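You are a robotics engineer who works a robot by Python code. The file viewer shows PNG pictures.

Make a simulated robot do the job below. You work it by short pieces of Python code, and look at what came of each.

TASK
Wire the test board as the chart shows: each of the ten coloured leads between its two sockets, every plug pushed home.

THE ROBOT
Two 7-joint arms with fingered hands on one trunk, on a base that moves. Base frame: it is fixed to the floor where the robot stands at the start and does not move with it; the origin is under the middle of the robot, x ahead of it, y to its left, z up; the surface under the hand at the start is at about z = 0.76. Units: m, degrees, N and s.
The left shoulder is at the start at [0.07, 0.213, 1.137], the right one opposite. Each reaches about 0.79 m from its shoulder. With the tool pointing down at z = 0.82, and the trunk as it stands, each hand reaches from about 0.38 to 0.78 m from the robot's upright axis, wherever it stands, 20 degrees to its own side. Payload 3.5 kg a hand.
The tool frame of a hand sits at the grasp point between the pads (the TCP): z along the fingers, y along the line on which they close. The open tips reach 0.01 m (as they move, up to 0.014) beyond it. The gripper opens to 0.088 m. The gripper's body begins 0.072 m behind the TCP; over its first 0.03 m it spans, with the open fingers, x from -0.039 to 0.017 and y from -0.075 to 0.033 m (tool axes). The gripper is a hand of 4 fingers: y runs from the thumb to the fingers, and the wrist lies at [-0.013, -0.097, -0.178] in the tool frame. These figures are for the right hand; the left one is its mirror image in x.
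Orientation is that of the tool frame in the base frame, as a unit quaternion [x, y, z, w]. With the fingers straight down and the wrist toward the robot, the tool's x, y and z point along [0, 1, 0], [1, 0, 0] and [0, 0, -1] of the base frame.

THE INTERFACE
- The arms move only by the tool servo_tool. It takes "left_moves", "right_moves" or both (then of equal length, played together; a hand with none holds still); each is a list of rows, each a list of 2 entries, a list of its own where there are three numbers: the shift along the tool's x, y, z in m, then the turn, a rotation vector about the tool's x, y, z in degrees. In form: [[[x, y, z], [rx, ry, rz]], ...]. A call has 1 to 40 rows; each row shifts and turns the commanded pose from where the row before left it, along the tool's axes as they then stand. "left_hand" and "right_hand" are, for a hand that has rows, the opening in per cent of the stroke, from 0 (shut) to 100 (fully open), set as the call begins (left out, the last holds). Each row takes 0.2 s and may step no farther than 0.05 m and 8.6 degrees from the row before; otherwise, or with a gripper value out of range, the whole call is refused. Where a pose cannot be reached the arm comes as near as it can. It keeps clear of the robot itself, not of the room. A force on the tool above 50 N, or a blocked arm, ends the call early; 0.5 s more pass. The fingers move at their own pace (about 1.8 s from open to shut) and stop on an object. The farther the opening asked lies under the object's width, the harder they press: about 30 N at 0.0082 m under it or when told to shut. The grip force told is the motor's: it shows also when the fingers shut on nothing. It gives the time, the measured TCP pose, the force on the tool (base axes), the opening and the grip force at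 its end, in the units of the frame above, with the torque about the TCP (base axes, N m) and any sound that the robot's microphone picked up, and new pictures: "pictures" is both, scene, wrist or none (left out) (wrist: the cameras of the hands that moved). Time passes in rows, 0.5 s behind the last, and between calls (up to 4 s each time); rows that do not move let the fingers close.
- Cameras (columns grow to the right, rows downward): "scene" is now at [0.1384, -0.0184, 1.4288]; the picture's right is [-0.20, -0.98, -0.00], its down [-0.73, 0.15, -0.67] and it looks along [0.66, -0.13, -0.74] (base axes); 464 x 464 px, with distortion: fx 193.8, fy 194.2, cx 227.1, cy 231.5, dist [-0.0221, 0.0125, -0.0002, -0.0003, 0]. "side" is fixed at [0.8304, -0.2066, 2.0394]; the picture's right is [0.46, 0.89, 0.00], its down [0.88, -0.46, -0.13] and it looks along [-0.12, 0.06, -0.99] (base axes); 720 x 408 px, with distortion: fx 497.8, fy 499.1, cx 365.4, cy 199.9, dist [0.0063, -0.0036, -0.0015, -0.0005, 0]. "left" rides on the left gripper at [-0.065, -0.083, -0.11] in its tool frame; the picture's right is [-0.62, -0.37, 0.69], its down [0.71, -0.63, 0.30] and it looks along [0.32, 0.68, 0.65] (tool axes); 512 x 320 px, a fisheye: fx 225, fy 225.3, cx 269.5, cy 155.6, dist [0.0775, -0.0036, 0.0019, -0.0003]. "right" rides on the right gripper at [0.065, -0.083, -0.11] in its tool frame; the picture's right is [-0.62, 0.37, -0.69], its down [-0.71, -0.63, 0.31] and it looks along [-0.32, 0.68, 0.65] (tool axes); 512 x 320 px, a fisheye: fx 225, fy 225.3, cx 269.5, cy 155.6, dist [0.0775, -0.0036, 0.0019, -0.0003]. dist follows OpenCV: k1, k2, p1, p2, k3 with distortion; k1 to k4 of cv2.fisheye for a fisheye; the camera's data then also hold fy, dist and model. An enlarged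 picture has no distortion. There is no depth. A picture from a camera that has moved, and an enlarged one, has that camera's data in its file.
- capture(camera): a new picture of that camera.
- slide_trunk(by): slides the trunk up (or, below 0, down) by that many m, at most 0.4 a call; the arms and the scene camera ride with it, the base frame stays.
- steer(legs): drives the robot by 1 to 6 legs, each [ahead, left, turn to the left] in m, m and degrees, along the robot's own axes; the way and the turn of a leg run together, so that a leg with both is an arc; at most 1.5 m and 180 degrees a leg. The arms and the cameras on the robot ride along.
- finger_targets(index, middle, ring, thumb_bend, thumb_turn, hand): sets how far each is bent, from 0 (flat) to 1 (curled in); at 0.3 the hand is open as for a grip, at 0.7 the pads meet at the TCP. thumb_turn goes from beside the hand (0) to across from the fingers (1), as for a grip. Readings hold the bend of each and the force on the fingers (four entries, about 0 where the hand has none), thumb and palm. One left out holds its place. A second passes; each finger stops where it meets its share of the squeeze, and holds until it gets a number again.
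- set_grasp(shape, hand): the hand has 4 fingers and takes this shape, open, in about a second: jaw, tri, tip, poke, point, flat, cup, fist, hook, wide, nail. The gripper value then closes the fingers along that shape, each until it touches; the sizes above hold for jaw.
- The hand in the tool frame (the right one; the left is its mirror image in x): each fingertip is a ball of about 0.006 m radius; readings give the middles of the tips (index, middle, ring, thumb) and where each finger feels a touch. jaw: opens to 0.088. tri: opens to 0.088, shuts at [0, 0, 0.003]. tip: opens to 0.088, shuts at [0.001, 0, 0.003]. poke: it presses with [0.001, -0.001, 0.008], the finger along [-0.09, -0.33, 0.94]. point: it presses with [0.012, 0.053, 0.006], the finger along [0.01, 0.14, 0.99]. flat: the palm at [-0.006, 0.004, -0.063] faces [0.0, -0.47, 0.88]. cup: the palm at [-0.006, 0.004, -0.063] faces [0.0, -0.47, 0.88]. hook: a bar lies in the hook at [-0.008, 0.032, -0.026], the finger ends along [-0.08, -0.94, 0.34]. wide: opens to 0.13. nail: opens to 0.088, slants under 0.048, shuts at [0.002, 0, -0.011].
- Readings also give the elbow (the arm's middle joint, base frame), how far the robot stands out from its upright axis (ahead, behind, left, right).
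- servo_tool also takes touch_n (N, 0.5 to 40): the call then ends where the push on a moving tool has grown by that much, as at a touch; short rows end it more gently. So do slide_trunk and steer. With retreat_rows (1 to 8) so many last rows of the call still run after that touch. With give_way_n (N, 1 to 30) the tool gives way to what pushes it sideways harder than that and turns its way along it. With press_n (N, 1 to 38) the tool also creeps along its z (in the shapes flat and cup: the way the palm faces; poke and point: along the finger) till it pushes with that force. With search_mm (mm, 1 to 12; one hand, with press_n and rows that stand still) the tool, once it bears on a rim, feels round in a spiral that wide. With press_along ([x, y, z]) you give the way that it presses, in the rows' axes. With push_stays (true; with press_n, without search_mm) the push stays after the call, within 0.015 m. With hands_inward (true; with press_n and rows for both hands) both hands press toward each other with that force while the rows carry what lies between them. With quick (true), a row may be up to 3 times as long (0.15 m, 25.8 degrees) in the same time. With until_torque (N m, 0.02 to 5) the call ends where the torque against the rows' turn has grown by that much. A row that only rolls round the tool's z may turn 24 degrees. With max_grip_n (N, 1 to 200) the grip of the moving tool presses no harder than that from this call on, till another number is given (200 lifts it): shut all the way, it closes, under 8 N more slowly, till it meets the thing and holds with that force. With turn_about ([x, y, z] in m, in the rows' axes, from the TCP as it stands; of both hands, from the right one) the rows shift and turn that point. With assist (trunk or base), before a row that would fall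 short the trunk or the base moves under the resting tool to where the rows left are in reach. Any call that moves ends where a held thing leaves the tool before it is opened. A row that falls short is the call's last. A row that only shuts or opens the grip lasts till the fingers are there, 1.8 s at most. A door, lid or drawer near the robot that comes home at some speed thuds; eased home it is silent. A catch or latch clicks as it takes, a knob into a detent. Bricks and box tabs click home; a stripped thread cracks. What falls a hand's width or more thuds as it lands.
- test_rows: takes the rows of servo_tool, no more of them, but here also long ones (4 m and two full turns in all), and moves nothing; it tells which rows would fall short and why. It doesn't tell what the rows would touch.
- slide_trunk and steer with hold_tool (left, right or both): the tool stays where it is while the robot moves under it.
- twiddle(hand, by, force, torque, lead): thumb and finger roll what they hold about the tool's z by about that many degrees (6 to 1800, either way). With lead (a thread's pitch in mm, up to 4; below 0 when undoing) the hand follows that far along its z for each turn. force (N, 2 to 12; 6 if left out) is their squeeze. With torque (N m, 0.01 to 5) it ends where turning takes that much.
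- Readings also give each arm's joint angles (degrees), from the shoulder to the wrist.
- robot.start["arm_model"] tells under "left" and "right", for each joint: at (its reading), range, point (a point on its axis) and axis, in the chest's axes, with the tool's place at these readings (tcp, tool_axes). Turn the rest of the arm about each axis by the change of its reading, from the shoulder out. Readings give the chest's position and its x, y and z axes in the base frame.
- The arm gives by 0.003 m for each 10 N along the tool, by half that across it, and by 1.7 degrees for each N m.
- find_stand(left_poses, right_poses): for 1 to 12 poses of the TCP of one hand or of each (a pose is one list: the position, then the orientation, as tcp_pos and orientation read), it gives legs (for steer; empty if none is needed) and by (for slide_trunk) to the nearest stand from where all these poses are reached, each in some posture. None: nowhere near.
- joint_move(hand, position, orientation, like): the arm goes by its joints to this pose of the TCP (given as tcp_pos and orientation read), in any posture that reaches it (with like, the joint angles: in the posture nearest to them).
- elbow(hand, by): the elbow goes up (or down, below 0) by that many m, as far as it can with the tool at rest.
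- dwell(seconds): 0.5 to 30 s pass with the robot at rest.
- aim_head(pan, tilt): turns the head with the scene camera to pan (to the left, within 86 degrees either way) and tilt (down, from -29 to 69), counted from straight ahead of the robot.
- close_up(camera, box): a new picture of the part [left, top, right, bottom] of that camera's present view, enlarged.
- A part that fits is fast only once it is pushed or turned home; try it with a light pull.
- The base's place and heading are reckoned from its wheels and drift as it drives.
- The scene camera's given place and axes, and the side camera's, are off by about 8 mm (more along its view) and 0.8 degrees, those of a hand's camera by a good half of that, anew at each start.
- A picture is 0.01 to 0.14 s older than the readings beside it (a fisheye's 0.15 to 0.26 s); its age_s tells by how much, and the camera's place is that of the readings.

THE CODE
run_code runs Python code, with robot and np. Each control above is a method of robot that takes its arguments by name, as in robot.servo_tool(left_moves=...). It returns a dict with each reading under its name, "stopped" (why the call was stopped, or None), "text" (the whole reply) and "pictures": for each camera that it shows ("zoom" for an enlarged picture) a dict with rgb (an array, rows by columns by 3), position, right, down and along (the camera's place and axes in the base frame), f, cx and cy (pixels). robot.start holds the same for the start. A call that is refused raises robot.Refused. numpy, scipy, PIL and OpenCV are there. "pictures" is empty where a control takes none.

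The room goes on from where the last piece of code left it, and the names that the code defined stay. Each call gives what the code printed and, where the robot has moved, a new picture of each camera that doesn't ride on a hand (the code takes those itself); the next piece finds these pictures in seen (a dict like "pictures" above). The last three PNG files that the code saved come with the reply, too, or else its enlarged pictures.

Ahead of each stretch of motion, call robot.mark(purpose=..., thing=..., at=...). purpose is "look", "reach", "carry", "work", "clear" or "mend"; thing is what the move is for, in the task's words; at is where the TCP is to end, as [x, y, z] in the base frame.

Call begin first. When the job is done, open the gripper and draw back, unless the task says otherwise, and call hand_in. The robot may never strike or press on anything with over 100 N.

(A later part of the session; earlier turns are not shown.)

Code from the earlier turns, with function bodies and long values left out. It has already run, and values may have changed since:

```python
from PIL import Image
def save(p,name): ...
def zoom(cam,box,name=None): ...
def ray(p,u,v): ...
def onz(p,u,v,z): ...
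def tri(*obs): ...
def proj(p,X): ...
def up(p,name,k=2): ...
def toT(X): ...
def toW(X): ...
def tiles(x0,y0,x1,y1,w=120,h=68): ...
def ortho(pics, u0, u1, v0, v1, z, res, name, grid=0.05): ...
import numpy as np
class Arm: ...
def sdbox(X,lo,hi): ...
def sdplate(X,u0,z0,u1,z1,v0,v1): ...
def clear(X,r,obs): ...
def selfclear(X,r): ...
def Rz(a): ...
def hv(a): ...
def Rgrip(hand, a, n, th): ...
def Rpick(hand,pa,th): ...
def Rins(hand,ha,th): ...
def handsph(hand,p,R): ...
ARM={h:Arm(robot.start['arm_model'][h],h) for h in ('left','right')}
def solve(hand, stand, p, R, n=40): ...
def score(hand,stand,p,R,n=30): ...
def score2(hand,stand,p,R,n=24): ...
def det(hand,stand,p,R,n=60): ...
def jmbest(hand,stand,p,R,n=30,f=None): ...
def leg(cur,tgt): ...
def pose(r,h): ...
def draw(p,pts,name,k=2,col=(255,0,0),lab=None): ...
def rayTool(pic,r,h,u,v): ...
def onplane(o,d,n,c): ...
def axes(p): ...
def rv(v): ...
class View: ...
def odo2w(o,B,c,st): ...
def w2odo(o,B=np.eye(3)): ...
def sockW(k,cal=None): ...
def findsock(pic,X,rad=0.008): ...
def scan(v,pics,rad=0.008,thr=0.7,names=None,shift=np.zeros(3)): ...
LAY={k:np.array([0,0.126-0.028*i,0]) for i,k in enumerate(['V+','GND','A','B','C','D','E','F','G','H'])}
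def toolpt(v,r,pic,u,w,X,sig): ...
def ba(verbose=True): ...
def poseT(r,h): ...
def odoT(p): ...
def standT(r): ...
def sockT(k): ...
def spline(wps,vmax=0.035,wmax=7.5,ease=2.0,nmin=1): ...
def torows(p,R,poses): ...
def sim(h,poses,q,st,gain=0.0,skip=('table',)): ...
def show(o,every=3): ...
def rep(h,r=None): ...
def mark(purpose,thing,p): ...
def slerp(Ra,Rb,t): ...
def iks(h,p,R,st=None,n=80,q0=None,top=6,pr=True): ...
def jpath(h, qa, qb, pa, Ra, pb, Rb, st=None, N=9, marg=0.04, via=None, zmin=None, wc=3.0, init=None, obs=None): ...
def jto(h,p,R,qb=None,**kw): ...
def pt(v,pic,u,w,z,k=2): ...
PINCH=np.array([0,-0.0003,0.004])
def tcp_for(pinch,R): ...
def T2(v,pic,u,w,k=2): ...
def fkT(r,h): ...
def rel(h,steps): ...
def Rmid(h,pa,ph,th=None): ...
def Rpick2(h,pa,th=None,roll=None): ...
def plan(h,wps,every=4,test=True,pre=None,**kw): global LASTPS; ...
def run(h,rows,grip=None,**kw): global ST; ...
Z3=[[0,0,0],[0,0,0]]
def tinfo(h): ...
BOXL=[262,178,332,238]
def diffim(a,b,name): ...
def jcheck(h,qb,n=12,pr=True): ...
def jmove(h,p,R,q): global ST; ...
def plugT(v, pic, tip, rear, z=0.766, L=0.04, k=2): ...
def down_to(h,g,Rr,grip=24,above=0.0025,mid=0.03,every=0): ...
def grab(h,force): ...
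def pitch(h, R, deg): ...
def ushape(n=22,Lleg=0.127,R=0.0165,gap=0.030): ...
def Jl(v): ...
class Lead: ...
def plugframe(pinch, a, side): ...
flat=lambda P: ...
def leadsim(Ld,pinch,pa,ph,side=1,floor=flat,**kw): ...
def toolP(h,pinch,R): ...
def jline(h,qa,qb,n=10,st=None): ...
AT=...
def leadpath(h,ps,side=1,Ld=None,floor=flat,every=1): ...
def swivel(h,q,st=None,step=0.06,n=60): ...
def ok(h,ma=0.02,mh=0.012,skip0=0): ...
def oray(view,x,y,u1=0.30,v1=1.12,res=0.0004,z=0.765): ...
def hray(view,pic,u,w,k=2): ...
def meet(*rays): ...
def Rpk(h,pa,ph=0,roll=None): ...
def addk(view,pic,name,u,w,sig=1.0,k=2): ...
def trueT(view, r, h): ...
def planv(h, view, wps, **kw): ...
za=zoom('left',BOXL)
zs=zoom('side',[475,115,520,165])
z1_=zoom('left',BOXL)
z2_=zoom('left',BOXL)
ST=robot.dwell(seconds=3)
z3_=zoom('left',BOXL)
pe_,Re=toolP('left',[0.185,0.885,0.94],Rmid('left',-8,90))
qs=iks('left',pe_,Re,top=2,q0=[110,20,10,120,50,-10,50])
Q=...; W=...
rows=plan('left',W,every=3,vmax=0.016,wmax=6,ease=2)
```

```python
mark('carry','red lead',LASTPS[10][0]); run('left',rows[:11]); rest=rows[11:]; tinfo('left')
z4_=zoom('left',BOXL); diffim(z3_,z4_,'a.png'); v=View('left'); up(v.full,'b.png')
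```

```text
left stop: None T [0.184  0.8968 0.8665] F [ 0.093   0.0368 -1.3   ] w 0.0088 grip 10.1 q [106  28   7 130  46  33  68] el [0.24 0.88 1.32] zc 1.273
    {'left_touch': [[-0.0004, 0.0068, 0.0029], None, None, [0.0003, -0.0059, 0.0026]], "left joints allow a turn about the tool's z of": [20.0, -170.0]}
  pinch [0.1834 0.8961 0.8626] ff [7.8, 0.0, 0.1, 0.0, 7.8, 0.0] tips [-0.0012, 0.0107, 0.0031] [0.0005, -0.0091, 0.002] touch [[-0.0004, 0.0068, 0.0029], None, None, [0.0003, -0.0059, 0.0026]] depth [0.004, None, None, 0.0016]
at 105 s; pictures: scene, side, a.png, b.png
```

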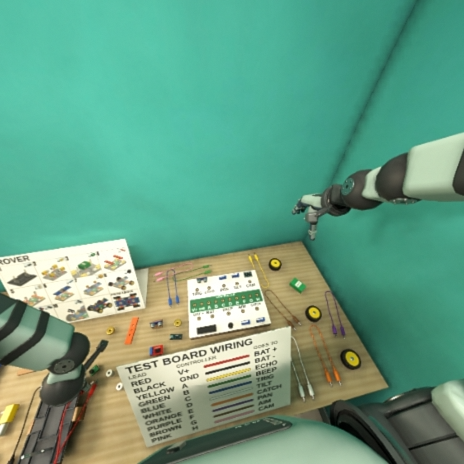

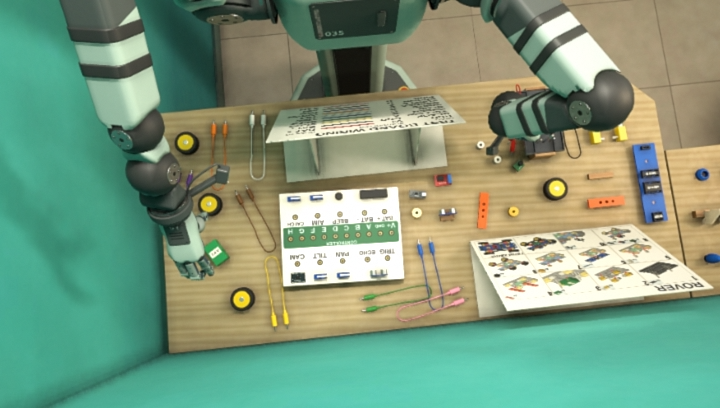

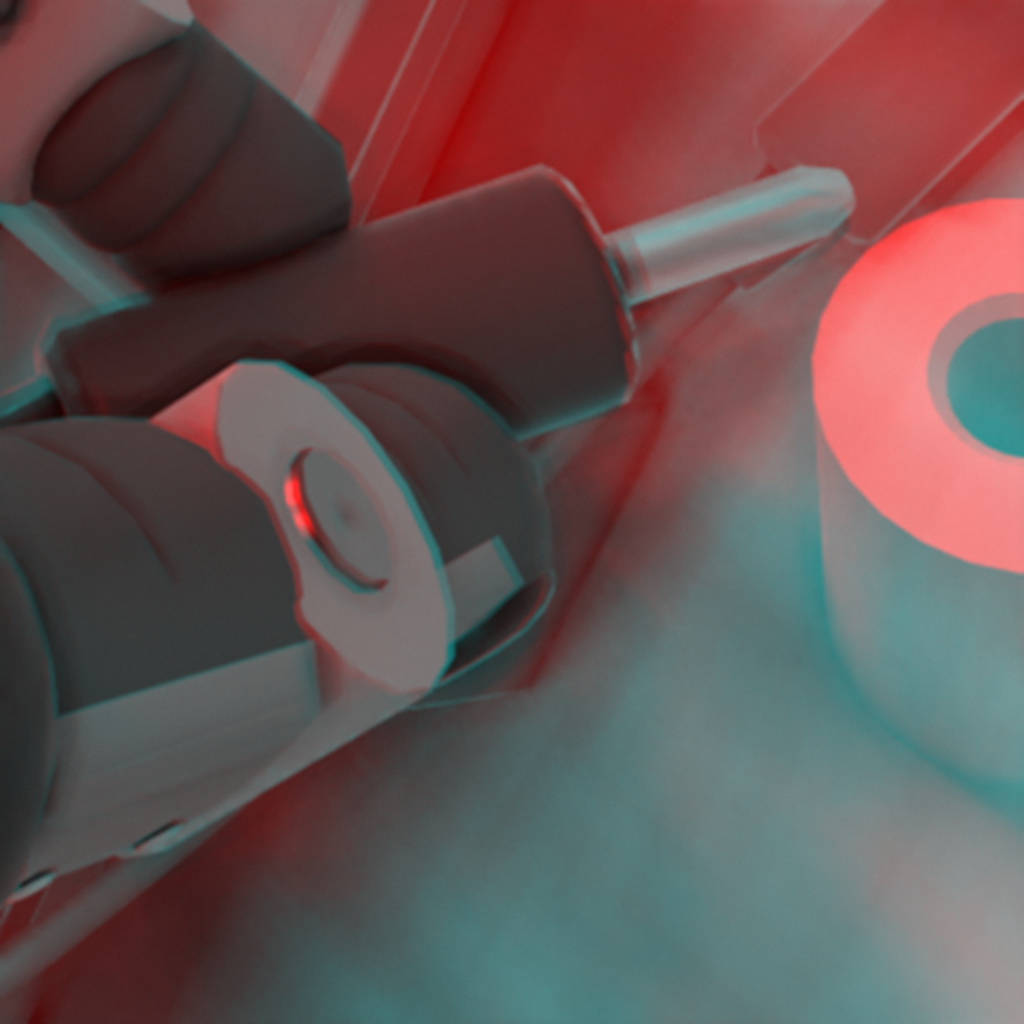

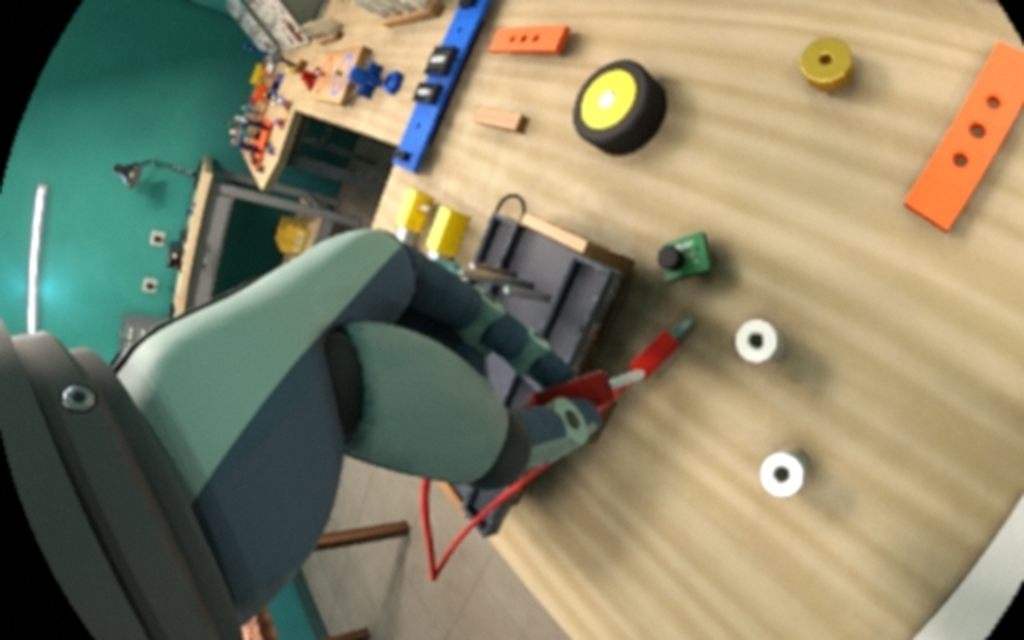

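```python
pe2,Re2=toolP('left',[0.195,0.88,1.07],Rmid('left',0,90))
W2=[w for w in W if w[0][2]>0.88]+[(pe2,Re2)]
rows=plan('left',W2,every=4,vmax=0.02,wmax=6,ease=2)
if ok('left') and 'every row' in robot.test_rows(left_moves=rows)['text']:
    mark('carry','red lead',pe2); run('left',rows); tinfo('left')
    z5_=zoom('left',BOXL); diffim(z4_,z5_,'a.png'); v=View('left'); up(v.full,'b.png'); zoom('scene',[0,310,150,460],'c.png')
```

```text
0 [0.184 0.896 0.869] [107  28   7 130  47  31  67] err 0.000 arm 0.049 chart hand 0.045 chassis self 0.12 el [0.25 0.88 1.32]
 4 [0.185 0.893 0.904] [111  19  11 124  55   2  63] err 0.000 arm 0.054 chart hand 0.054 chart self 0.09 el [0.26 0.83 1.35]
 8 [0.188 0.886 0.939] [107   7  13 110  65 -26  52] err 0.000 arm 0.084 chart hand 0.068 chart self 0.07 el [0.28 0.77 1.33]
12 [0.193 0.881 1.014] [120   7  13 115  69 -36  48] err 0.000 arm 0.136 chart hand 0.096 chart self 0.07 el [0.26 0.77 1.39]
16 [0.198 0.88  1.073] [130   8  12 117  72 -43  41] err 0.000 arm 0.188 chart hand 0.116 chart self 0.06 el [0.23 0.78 1.44]
gain 0.0 arm 0.047 chart @1 hand 0.045 chassis @0 maxerr 0.000 end q [130   8  12 117  72 -43  41]
gain 0.02 arm 0.047 chart @1 hand 0.045 chassis @0 maxerr 0.000 end q [132  -1   3 118  58 -47  45]
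17 rows: every row is in reach
left stop: None T [0.1967 0.8771 1.0743] F [-0.1317 -0.4823  0.4   ] w 0.0088 grip 9.9 q [132   5  10 118  68 -45  43] el [0.22 0.76 1.45] zc 1.2709
    {'left_touch': [[-0.0003, 0.0065, 0.0029], None, None, [0.0001, -0.005, 0.0031]], "left joints allow a turn about the tool's z of": [290.0, -160.0]}
  pinch [0.1938 0.8768 1.0716] ff [7.9, 0.0, 0.1, 0.0, 7.7, 0.1] tips [-0.0016, 0.0087, 0.0039] [0.0005, -0.0091, 0.002] touch [[-0.0003, 0.0065, 0.0029], None, None, [0.0001, -0.005, 0.0031]] depth [0.0021, None, None, 0.0021]
at 111 s; pictures: scene, side, a.png, b.png, c.png
```

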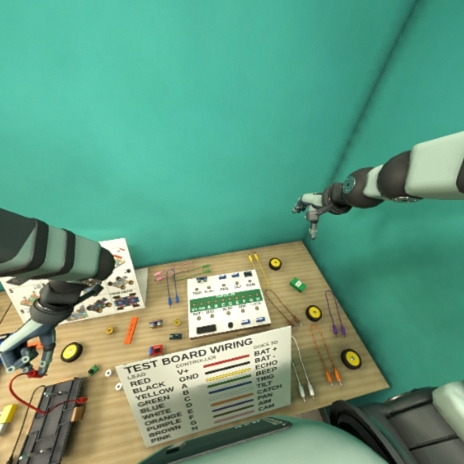

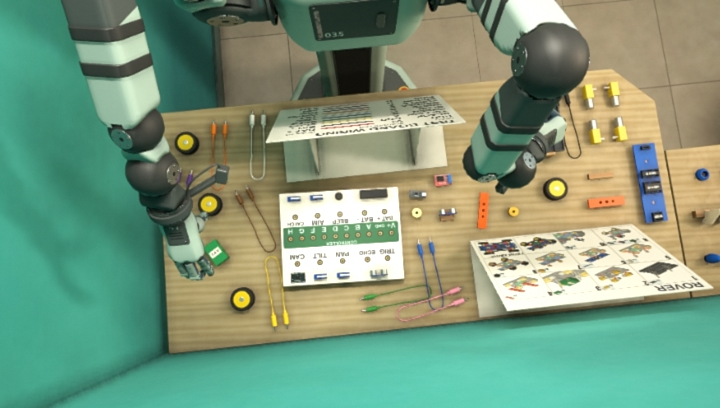

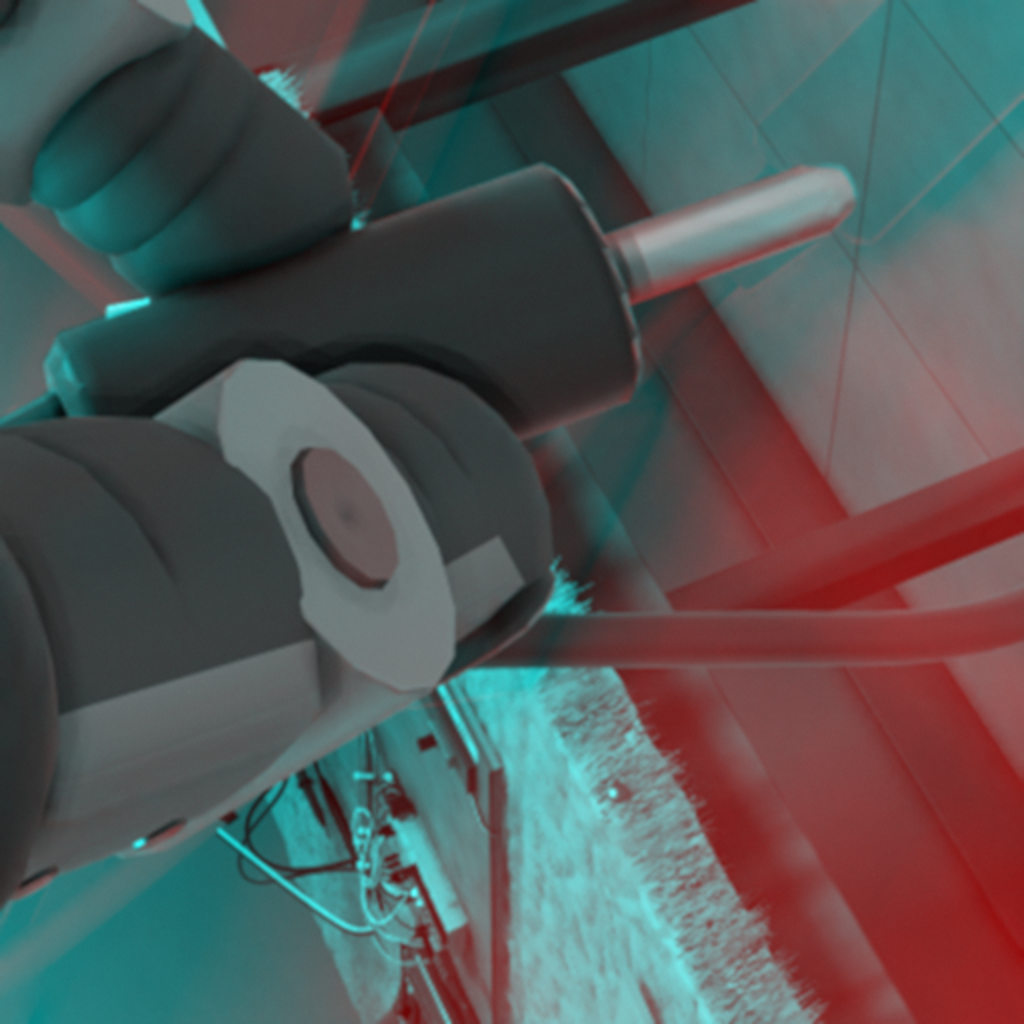

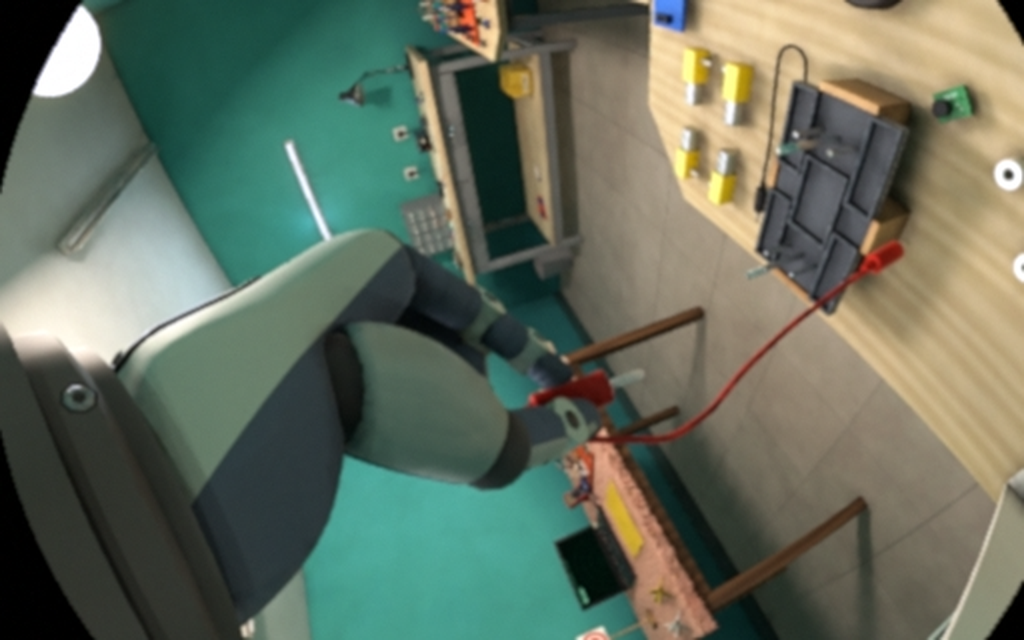

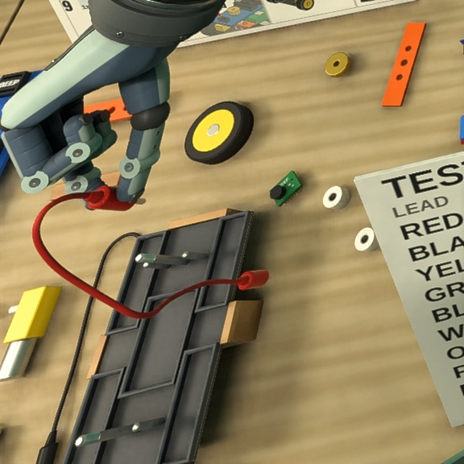

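```python
import os
print(os.listdir('.')[:200].__len__())
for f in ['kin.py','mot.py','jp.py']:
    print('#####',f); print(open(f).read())
```

```text
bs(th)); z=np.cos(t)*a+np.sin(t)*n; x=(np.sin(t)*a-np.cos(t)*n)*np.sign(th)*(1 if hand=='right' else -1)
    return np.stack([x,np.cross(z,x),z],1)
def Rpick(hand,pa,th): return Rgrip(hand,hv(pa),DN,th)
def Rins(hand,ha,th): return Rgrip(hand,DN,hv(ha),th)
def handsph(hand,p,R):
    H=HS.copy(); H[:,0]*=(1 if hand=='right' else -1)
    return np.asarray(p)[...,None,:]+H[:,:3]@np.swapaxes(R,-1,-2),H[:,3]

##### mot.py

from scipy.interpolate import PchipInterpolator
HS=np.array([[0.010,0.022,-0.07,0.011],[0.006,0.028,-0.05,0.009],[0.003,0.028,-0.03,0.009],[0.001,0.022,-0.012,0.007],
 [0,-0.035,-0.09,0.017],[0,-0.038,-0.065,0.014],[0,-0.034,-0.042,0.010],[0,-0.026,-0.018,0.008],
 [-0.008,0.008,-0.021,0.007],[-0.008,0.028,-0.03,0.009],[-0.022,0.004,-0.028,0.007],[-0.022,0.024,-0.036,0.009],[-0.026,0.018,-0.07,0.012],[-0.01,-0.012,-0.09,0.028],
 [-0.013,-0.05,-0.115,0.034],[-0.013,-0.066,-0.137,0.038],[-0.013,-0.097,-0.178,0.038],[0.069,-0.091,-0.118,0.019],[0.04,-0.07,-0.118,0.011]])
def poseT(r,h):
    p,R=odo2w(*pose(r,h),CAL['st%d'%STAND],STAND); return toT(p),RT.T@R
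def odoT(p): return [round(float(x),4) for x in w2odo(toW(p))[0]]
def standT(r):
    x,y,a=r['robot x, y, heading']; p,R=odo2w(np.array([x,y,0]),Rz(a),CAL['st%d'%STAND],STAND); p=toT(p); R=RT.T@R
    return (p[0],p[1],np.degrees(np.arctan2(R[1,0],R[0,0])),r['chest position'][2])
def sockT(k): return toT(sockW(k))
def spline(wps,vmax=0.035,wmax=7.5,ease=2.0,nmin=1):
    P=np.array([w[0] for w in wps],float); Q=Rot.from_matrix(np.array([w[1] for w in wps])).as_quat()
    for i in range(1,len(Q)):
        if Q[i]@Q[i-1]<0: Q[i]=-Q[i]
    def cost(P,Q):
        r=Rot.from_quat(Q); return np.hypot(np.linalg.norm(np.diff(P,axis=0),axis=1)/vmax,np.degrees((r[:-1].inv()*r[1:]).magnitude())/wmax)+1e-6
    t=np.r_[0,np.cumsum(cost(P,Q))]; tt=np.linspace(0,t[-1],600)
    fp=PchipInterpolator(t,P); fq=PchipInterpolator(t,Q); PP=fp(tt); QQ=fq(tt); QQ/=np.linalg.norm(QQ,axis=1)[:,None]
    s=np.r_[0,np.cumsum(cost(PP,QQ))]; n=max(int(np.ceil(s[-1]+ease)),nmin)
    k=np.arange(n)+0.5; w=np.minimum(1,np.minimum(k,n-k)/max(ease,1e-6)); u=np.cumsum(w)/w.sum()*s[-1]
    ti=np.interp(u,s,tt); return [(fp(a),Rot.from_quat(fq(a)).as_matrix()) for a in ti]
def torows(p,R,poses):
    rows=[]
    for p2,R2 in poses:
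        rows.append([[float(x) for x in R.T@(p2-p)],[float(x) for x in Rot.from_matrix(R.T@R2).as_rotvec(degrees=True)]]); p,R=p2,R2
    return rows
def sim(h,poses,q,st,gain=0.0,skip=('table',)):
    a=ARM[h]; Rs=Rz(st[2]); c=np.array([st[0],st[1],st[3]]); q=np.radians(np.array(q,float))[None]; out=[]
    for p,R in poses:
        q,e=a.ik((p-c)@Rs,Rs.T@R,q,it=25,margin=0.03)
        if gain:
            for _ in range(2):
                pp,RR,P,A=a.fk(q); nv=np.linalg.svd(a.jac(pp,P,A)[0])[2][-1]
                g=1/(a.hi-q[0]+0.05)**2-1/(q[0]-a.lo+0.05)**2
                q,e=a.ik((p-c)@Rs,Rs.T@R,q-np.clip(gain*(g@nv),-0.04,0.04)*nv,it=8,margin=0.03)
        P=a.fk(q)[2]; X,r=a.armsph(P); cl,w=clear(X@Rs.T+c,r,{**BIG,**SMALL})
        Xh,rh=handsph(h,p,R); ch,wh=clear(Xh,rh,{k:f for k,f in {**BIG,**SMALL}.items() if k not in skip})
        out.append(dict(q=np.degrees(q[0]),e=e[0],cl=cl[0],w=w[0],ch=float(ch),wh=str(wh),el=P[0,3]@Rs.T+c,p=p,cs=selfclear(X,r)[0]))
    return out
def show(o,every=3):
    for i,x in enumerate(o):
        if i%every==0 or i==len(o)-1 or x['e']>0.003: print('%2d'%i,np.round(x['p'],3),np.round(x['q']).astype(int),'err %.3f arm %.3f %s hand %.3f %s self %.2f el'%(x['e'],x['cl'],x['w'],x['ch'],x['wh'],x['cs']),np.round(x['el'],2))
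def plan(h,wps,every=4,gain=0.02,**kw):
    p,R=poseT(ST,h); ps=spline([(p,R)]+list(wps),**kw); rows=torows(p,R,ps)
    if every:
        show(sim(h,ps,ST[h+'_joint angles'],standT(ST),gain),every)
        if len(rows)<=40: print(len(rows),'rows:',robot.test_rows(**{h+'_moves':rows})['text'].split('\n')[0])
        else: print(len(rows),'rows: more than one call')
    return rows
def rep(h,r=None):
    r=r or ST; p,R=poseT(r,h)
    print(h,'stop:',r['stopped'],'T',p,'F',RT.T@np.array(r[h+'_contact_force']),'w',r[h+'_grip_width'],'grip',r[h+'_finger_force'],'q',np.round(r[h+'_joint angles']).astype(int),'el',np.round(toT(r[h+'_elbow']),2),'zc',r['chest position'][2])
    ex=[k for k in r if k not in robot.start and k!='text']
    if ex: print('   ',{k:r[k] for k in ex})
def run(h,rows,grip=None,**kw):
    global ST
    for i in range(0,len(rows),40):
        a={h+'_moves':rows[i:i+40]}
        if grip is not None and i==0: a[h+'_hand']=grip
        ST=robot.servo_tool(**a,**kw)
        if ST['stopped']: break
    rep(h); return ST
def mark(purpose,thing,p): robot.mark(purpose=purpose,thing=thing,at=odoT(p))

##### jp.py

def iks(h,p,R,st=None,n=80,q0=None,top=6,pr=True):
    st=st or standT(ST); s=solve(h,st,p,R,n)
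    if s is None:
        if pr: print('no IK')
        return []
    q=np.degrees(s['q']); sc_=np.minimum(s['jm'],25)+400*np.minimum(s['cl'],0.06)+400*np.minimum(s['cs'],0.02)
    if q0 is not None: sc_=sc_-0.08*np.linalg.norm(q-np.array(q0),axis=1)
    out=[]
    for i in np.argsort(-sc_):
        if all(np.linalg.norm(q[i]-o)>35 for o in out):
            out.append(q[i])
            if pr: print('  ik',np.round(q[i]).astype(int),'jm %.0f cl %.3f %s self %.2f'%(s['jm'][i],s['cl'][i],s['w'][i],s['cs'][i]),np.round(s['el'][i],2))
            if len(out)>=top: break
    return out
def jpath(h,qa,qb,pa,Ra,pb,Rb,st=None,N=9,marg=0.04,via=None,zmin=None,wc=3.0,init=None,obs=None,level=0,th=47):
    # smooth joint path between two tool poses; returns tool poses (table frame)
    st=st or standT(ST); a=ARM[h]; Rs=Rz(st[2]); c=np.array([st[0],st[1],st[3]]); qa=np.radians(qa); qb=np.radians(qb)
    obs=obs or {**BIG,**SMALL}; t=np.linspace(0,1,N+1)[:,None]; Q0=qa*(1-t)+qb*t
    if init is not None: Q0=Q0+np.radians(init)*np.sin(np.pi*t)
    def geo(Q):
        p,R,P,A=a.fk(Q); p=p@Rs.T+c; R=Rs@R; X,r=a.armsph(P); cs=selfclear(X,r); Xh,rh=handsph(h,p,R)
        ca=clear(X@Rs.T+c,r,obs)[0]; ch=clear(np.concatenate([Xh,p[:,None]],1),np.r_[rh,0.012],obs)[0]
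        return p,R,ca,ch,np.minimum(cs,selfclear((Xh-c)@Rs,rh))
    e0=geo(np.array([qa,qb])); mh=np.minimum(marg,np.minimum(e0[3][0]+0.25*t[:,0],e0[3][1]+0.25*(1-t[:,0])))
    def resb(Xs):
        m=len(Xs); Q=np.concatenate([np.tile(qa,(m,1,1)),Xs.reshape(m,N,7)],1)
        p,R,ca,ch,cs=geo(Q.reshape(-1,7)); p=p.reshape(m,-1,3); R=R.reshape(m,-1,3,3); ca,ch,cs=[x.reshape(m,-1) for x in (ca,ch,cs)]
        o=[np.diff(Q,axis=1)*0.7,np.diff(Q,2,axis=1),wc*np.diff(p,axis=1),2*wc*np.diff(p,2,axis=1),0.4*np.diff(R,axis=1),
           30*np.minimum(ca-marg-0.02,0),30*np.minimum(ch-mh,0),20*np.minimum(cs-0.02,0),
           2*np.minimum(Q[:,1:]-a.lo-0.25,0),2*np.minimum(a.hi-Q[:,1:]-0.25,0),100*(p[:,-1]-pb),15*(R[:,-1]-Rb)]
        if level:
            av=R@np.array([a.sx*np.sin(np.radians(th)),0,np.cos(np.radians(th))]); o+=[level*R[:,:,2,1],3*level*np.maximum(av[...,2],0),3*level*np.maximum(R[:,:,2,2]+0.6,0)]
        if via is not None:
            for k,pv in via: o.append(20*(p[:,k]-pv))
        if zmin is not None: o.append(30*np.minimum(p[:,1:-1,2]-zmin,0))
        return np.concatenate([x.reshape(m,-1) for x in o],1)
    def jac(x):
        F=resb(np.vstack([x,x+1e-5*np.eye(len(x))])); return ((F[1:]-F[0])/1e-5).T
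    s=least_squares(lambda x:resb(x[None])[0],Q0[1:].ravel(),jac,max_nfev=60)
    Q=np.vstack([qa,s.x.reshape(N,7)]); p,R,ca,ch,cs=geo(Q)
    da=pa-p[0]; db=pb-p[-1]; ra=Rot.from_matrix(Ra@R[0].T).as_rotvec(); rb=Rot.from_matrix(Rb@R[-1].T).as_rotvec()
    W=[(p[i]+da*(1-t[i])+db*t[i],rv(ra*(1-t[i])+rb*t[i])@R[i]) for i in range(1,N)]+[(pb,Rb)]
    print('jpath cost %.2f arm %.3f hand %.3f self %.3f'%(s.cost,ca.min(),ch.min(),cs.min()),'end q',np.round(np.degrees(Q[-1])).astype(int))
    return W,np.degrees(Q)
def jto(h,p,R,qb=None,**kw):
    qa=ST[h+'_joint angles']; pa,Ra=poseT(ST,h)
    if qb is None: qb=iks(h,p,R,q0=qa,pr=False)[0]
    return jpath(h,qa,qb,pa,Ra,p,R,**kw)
at 111 s; pictures: none, as the robot has not moved
```

```python
vs=View('scene'); vd=View('side'); vl=View('left')
up(vs.full,'a.png',2); up(vd.full,'b.png',2); up(vl.full,'c.png',2)
```

```text
at 111 s; pictures: a.png, b.png, c.png
```

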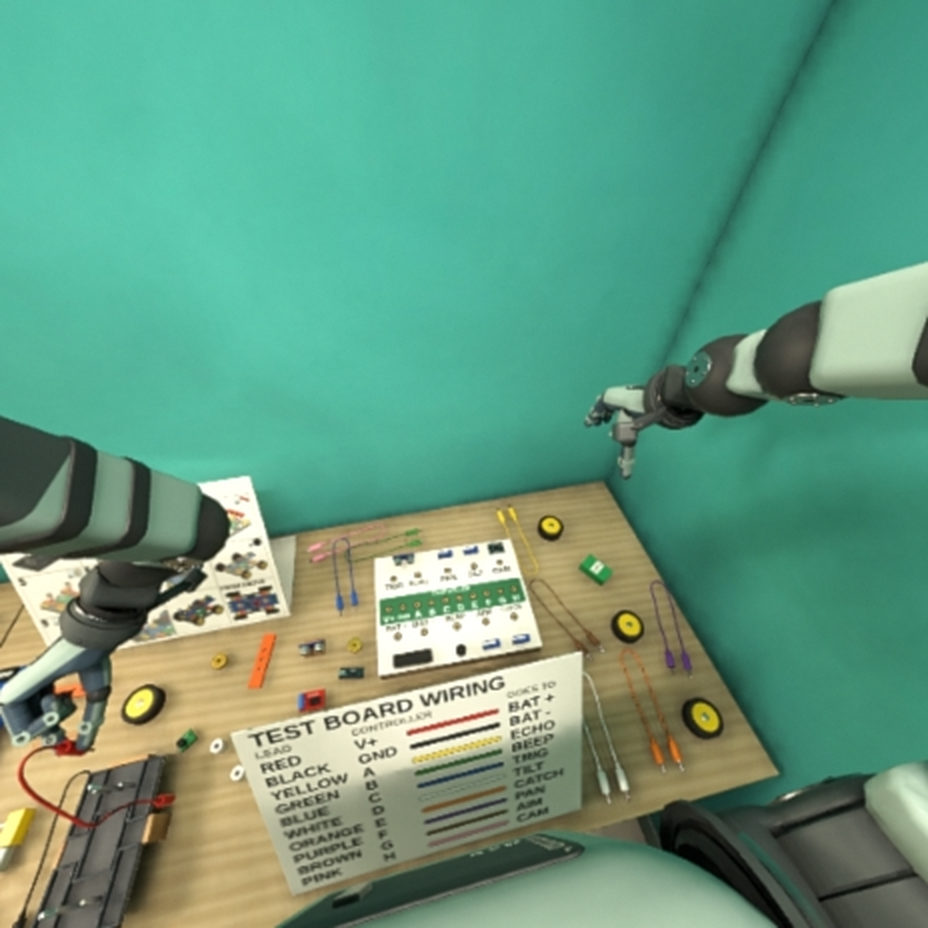

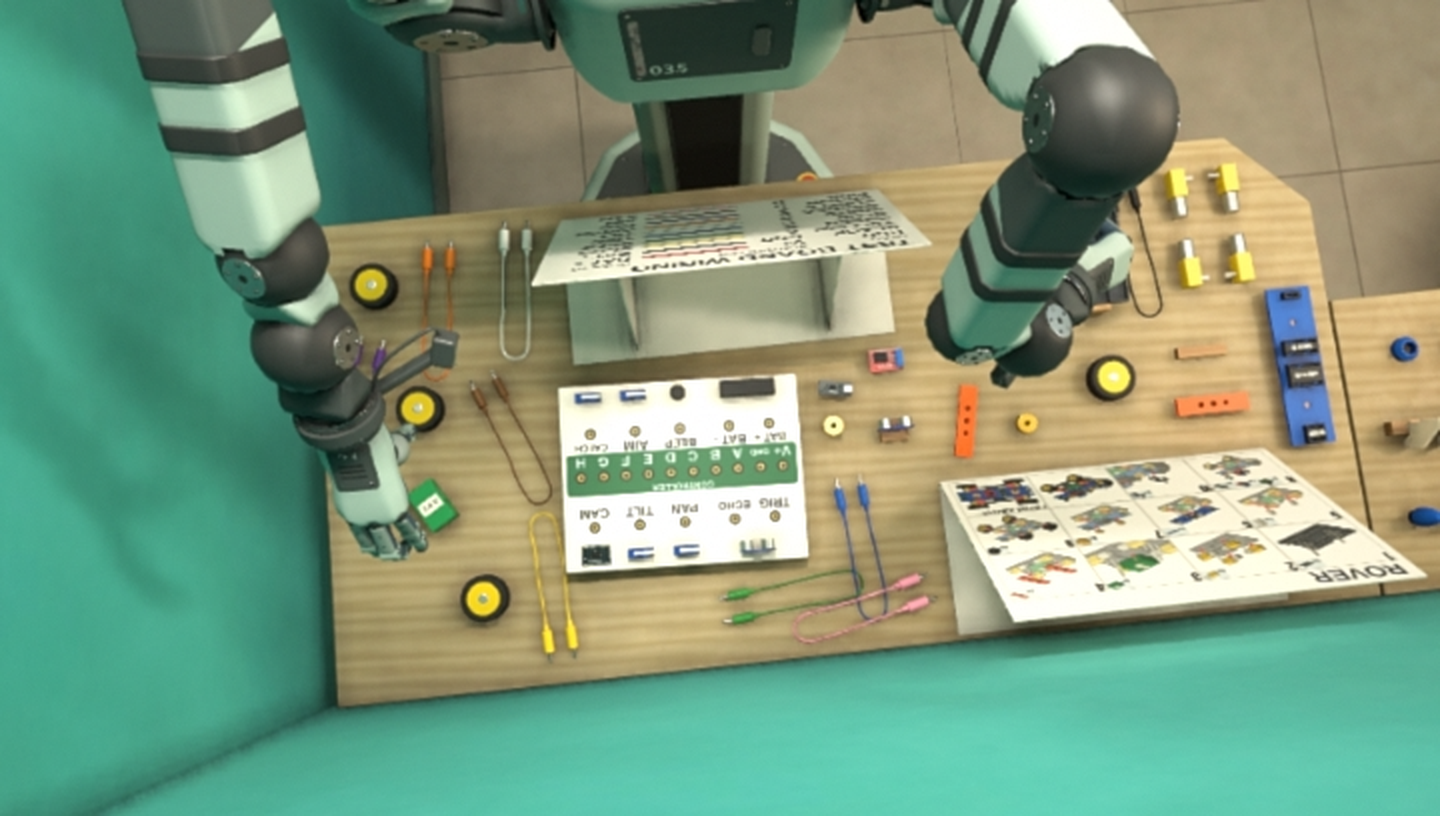

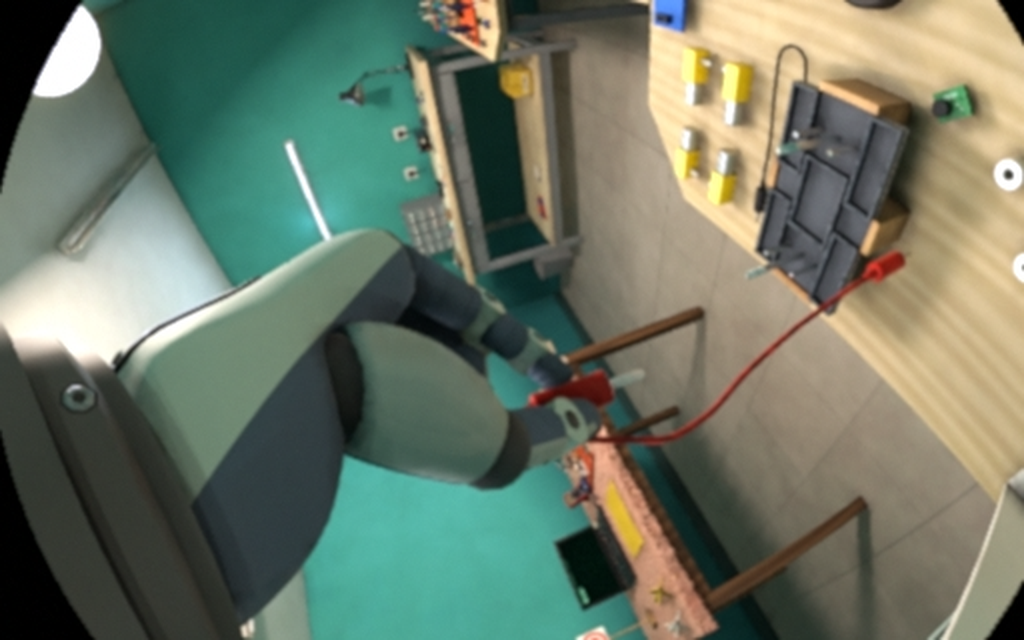

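```python
za=zoom('scene',[0,350,100,430]); zb=zoom('left',[400,105,480,165]); zc=zoom('left',BOXL)
up(za,'a.png',2); up(zb,'b.png',2); up(zc,'c.png',2); print(za['rgb'].shape,zb['rgb'].shape,zc['rgb'].shape)
```

```text
(464, 464, 3) (512, 512, 3) (512, 512, 3)
at 111 s; pictures: a.png, b.png, c.png
```

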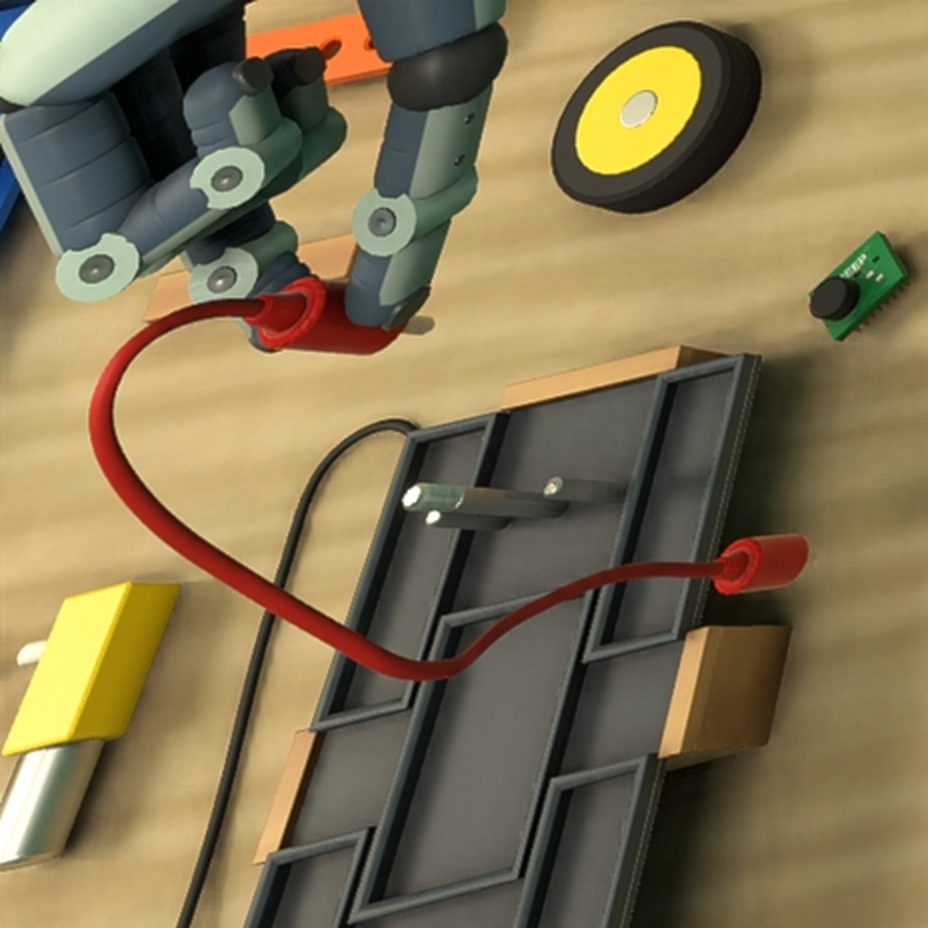

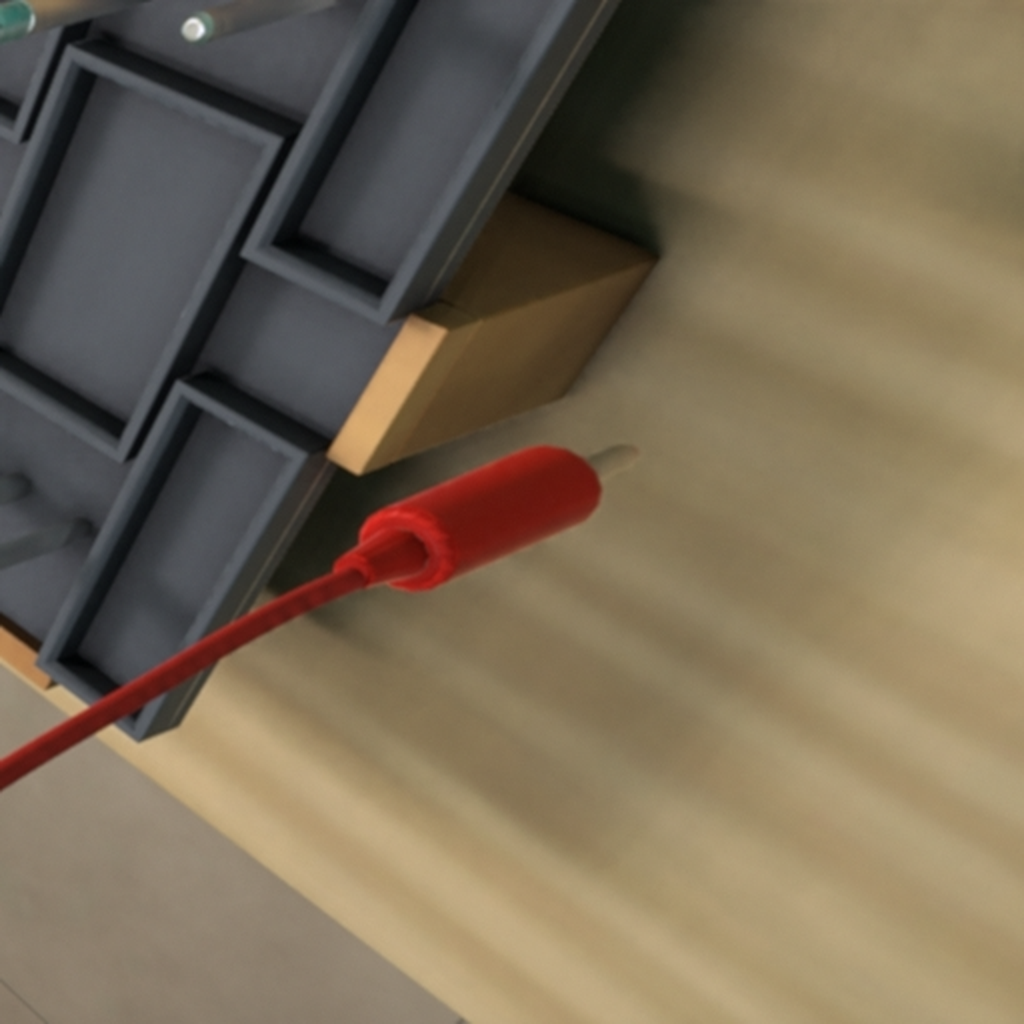

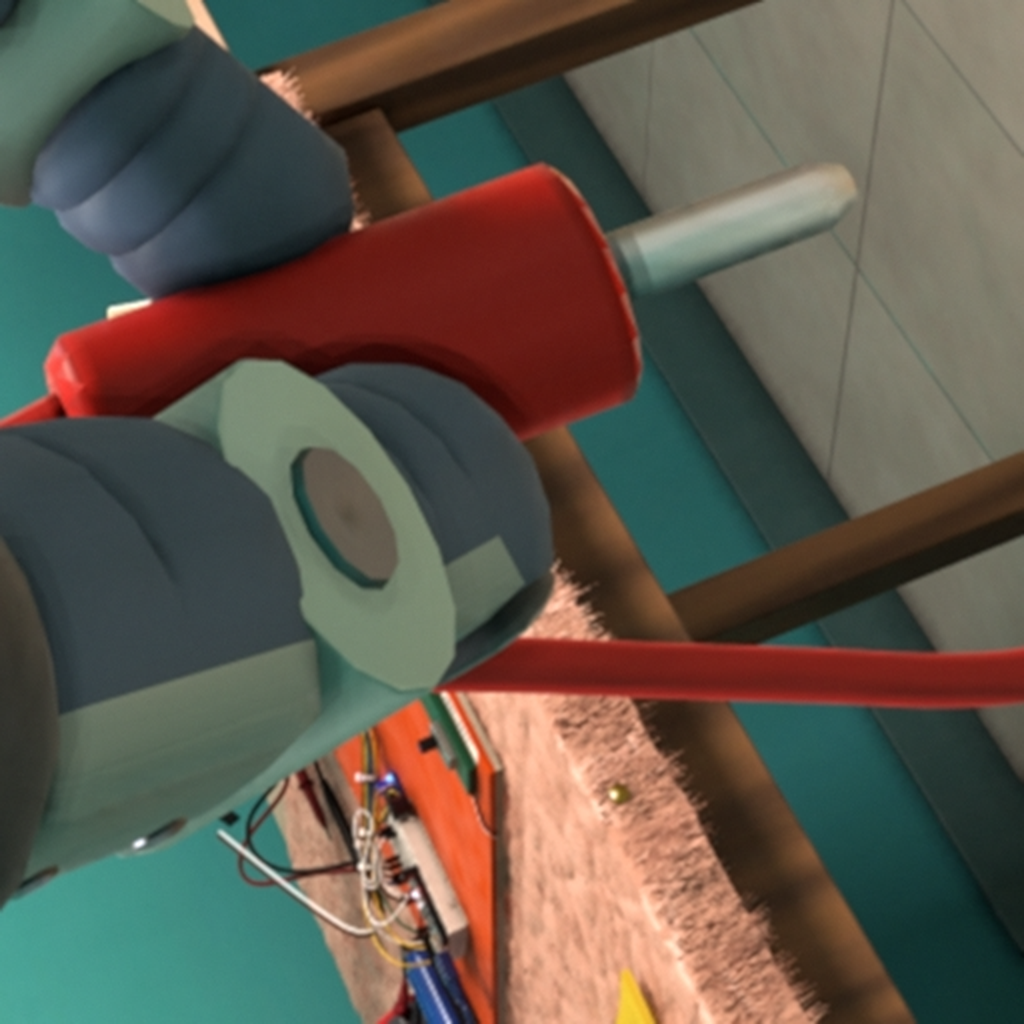

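```python
for n,a,b in (('boot2',(716,570),(345,577)),('rear2',(739,567),(405,550)),('face2',(792,560),(565,478))):
    print(n,meet(hray(vs,za,*a),hray(vl,zb,*b)))
p,R=poseT(ST,'left')
for n,a,b in (('tip1',(434,324),(853,188)),('face1',(378,330),(600,272))):
    X,e=meet(hray(vs,za,*a),hray(vl,zc,*b)); print(n,X,e,'tool',R.T@(X-p),'nominal',PINCH+AT['left']*(0.0275 if n=='tip1' else 0.0135))
print(p+R@PINCH)
for k in LAY: print(k,np.round(sockT(k),4))
```

```text
boot2 (array([0.1594, 0.8968, 0.8764]), np.float64(0.0014))
rear2 (array([0.1602, 0.8968, 0.866 ]), np.float64(0.0012))
face2 (array([0.1624, 0.8971, 0.8385]), np.float64(0.0015))
tip1 [0.1945 0.876  1.0455] 0.0006 tool [-0.0195 -0.0013  0.0212] nominal [-0.0201 -0.0003  0.0228]
face1 [0.1925 0.8781 1.0584] 0.0008 tool [-0.0088  0.0009  0.0139] nominal [-0.0099 -0.0003  0.0132]
[0.1938 0.8768 1.0716]
V+ [0.3842 0.5821 0.7991]
GND [0.3832 0.5541 0.7991]
A [0.3821 0.5261 0.7991]
B [0.381  0.4981 0.7991]
C [0.3799 0.4702 0.7991]
D [0.3788 0.4422 0.7991]
E [0.3778 0.4142 0.7991]
F [0.3767 0.3862 0.7991]
G [0.3756 0.3583 0.7991]
H [0.3745 0.3303 0.7991]
BAT+ [0.3297 0.5702 0.7991]
BAT- [0.3278 0.5202 0.7991]
BEEP [0.3254 0.4583 0.7991]
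AIM [0.3233 0.4023 0.7991]
CATCH [0.3211 0.3464 0.7991]
TRIG [0.4457 0.5657 0.7991]
ECHO [0.4437 0.5157 0.7991]
PAN [0.4413 0.4538 0.7991]
TILT [0.4392 0.3978 0.7991]
CAM [0.437  0.3419 0.7991]
at 111 s; pictures: none, as the robot has not moved
```

```python
print(np.degrees(ARM['left'].lo),np.degrees(ARM['left'].hi)); print(standT(ST))
h='left'
for ha in (270,285,300,315,330):
    R=Rins(h,ha,47)
    off=0.037*hv(ha-33)
    hi=sockT('BAT+')-off+[0,0,0.262]
    print('ha',ha,'high',np.round(hi,3)); iks(h,tcp_for(hi,R),R,top=4)
    print('   low'); iks(h,tcp_for(sockT('V+')+[0,0,0.0135],R),R,top=4)
```

```text
[ -66.  -23. -147.    2.  -84. -115. -172.] [170. 147. 147. 144.  84. 115. 172.]
(np.float64(-0.08078052193960539), np.float64(0.5291025213097246), np.float64(-0.216461491244625), 1.2709)
ha 270 high [0.35  0.601 1.061]
  ik [104  29  62  81  56 -72 137] jm 28 cl 0.156 wallB self 0.11 [0.25 0.86 1.32]
  ik [ 114   17   14   80  -58  -71 -148] jm 24 cl 0.156 wallB self 0.09 [0.26 0.82 1.36]
  ik [111  29  45  86  22 -75 159] jm 13 cl 0.156 wallB self 0.11 [0.24 0.87 1.35]
  ik [ 116   22   24   85  -30  -74 -167] jm 5 cl 0.156 wallB self 0.10 [0.25 0.84 1.37]
   low
  ik [ 62   1  37  14   0 -93 159] jm 12 cl 0.041 rover self 0.04 [0.24 0.73 1.11]
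  ik [  53   -6 -143    9    0  104  -21] jm 4 cl 0.041 rover self 0.04 [0.24 0.73 1.11]
ha 285 high [0.341 0.605 1.061]
  ik [ 122   13   -1   94  -63  -51 -148] jm 21 cl 0.196 rover self 0.08 [0.25 0.81 1.4 ]
  ik [ 96  45  77  96  50 -55 157] jm 15 cl 0.196 rover self 0.14 [0.22 0.93 1.29]
  ik [ 82  43 101  92  73 -48 147] jm 11 cl 0.187 chart self 0.14 [0.22 0.92 1.24]
  ik [ 122   28   20   99  -26  -58 -165] jm 7 cl 0.196 rover self 0.11 [0.23 0.87 1.39]
   low
  ik [ 69  15  55  44  25 -67 145] jm 27 cl 0.044 rover self 0.07 [0.25 0.79 1.15]
  ik [ 66   9  61  30  49 -70 124] jm 28 cl 0.044 rover self 0.06 [0.25 0.76 1.14]
  ik [  61   10   31   25  -53  -73 -150] jm 22 cl 0.041 chart self 0.06 [0.23 0.78 1.11]
  ik [ 71  15  43  47  -2 -67 167] jm 5 cl 0.044 rover self 0.08 [0.25 0.8  1.16]
ha 300 high [0.332 0.607 1.061]
  ik [ 128   13   -6  109  -58  -35 -151] jm 21 cl 0.202 chart self 0.08 [0.23 0.81 1.43]
  ik [ 129   30   13  112  -29  -41 -161] jm 11 cl 0.202 chart self 0.11 [0.21 0.88 1.41]
  ik [ 65  51 121 108  67 -33 166] jm 6 cl 0.180 chart self 0.15 [0.18 0.96 1.2 ]
   low
  ik [ 59  26  86  56  47 -43 135] jm 37 cl 0.068 rover self 0.09 [0.23 0.84 1.13]
  ik [  74   11    9   50  -59  -38 -145] jm 25 cl 0.068 rover self 0.07 [0.26 0.79 1.16]
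  ik [ 66  27  67  62  23 -48 153] jm 19 cl 0.068 rover self 0.10 [0.23 0.85 1.15]
  ik [ 54  21 106  44  68 -34 116] jm 16 cl 0.057 chart self 0.08 [0.22 0.82 1.11]
ha 315 high [0.322 0.606 1.061]
  ik [ 132    7  -14  122  -64  -17 -150] jm 20 cl 0.168 chart self 0.06 [0.22 0.78 1.44]
  ik [ 134   32    8  124  -29  -22 -158] jm 14 cl 0.168 chart self 0.11 [0.19 0.89 1.43]
  ik [ 121   54   38  124    5  -24 -166] jm 6 cl 0.168 chart self 0.16 [0.16 0.97 1.35]
  ik [ -60  125 -140  124    7  -24 -166] jm 6 cl 0.168 chart self 0.16 [0.16 0.97 1.35]
   low
  ik [ 49  35  99  73  38 -26 147] jm 25 cl 0.076 chart self 0.11 [0.19 0.89 1.11]
  ik [  80   16   14   71  -47  -22 -154] jm 18 cl 0.098 chart self 0.09 [0.26 0.81 1.19]
  ik [ 36  28 130  66  62 -13 129] jm 17 cl 0.053 chart self 0.09 [0.16 0.86 1.06]
  ik [  78    0  -16   61  -73   -3 -134] jm 11 cl 0.098 chart self 0.06 [0.27 0.75 1.18]
ha 330 high [0.313 0.603 1.061]
  ik [ 131   -2  -20  134  -73    2 -150] jm 10 cl 0.143 chart self 0.04 [0.23 0.74 1.45]
  ik [  71   66  103  135   36   -2 -162] jm 9 cl 0.143 chart self 0.17 [0.13 1.   1.23]
  ik [ 135   38   11  135  -23   -3 -155] jm 9 cl 0.143 chart self 0.13 [0.18 0.92 1.42]
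  ik [ 103   65   63  135   19   -3 -160] jm 9 cl 0.143 chart self 0.17 [0.14 1.   1.29]
   low
  ik [  82    9    3   80  -55    2 -146] jm 26 cl 0.084 chart self 0.08 [0.27 0.79 1.21]
  ik [ 31  36 122  83  38  -7 148] jm 24 cl 0.051 chart self 0.11 [0.13 0.9  1.06]
  ik [  79   24   27   84  -33   -8 -162] jm 10 cl 0.076 chart self 0.10 [0.25 0.85 1.19]
  ik [ 50  41  88  86  15 -12 165] jm 7 cl 0.062 chart self 0.12 [0.17 0.91 1.11]
at 111 s; pictures: none, as the robot has not moved
```

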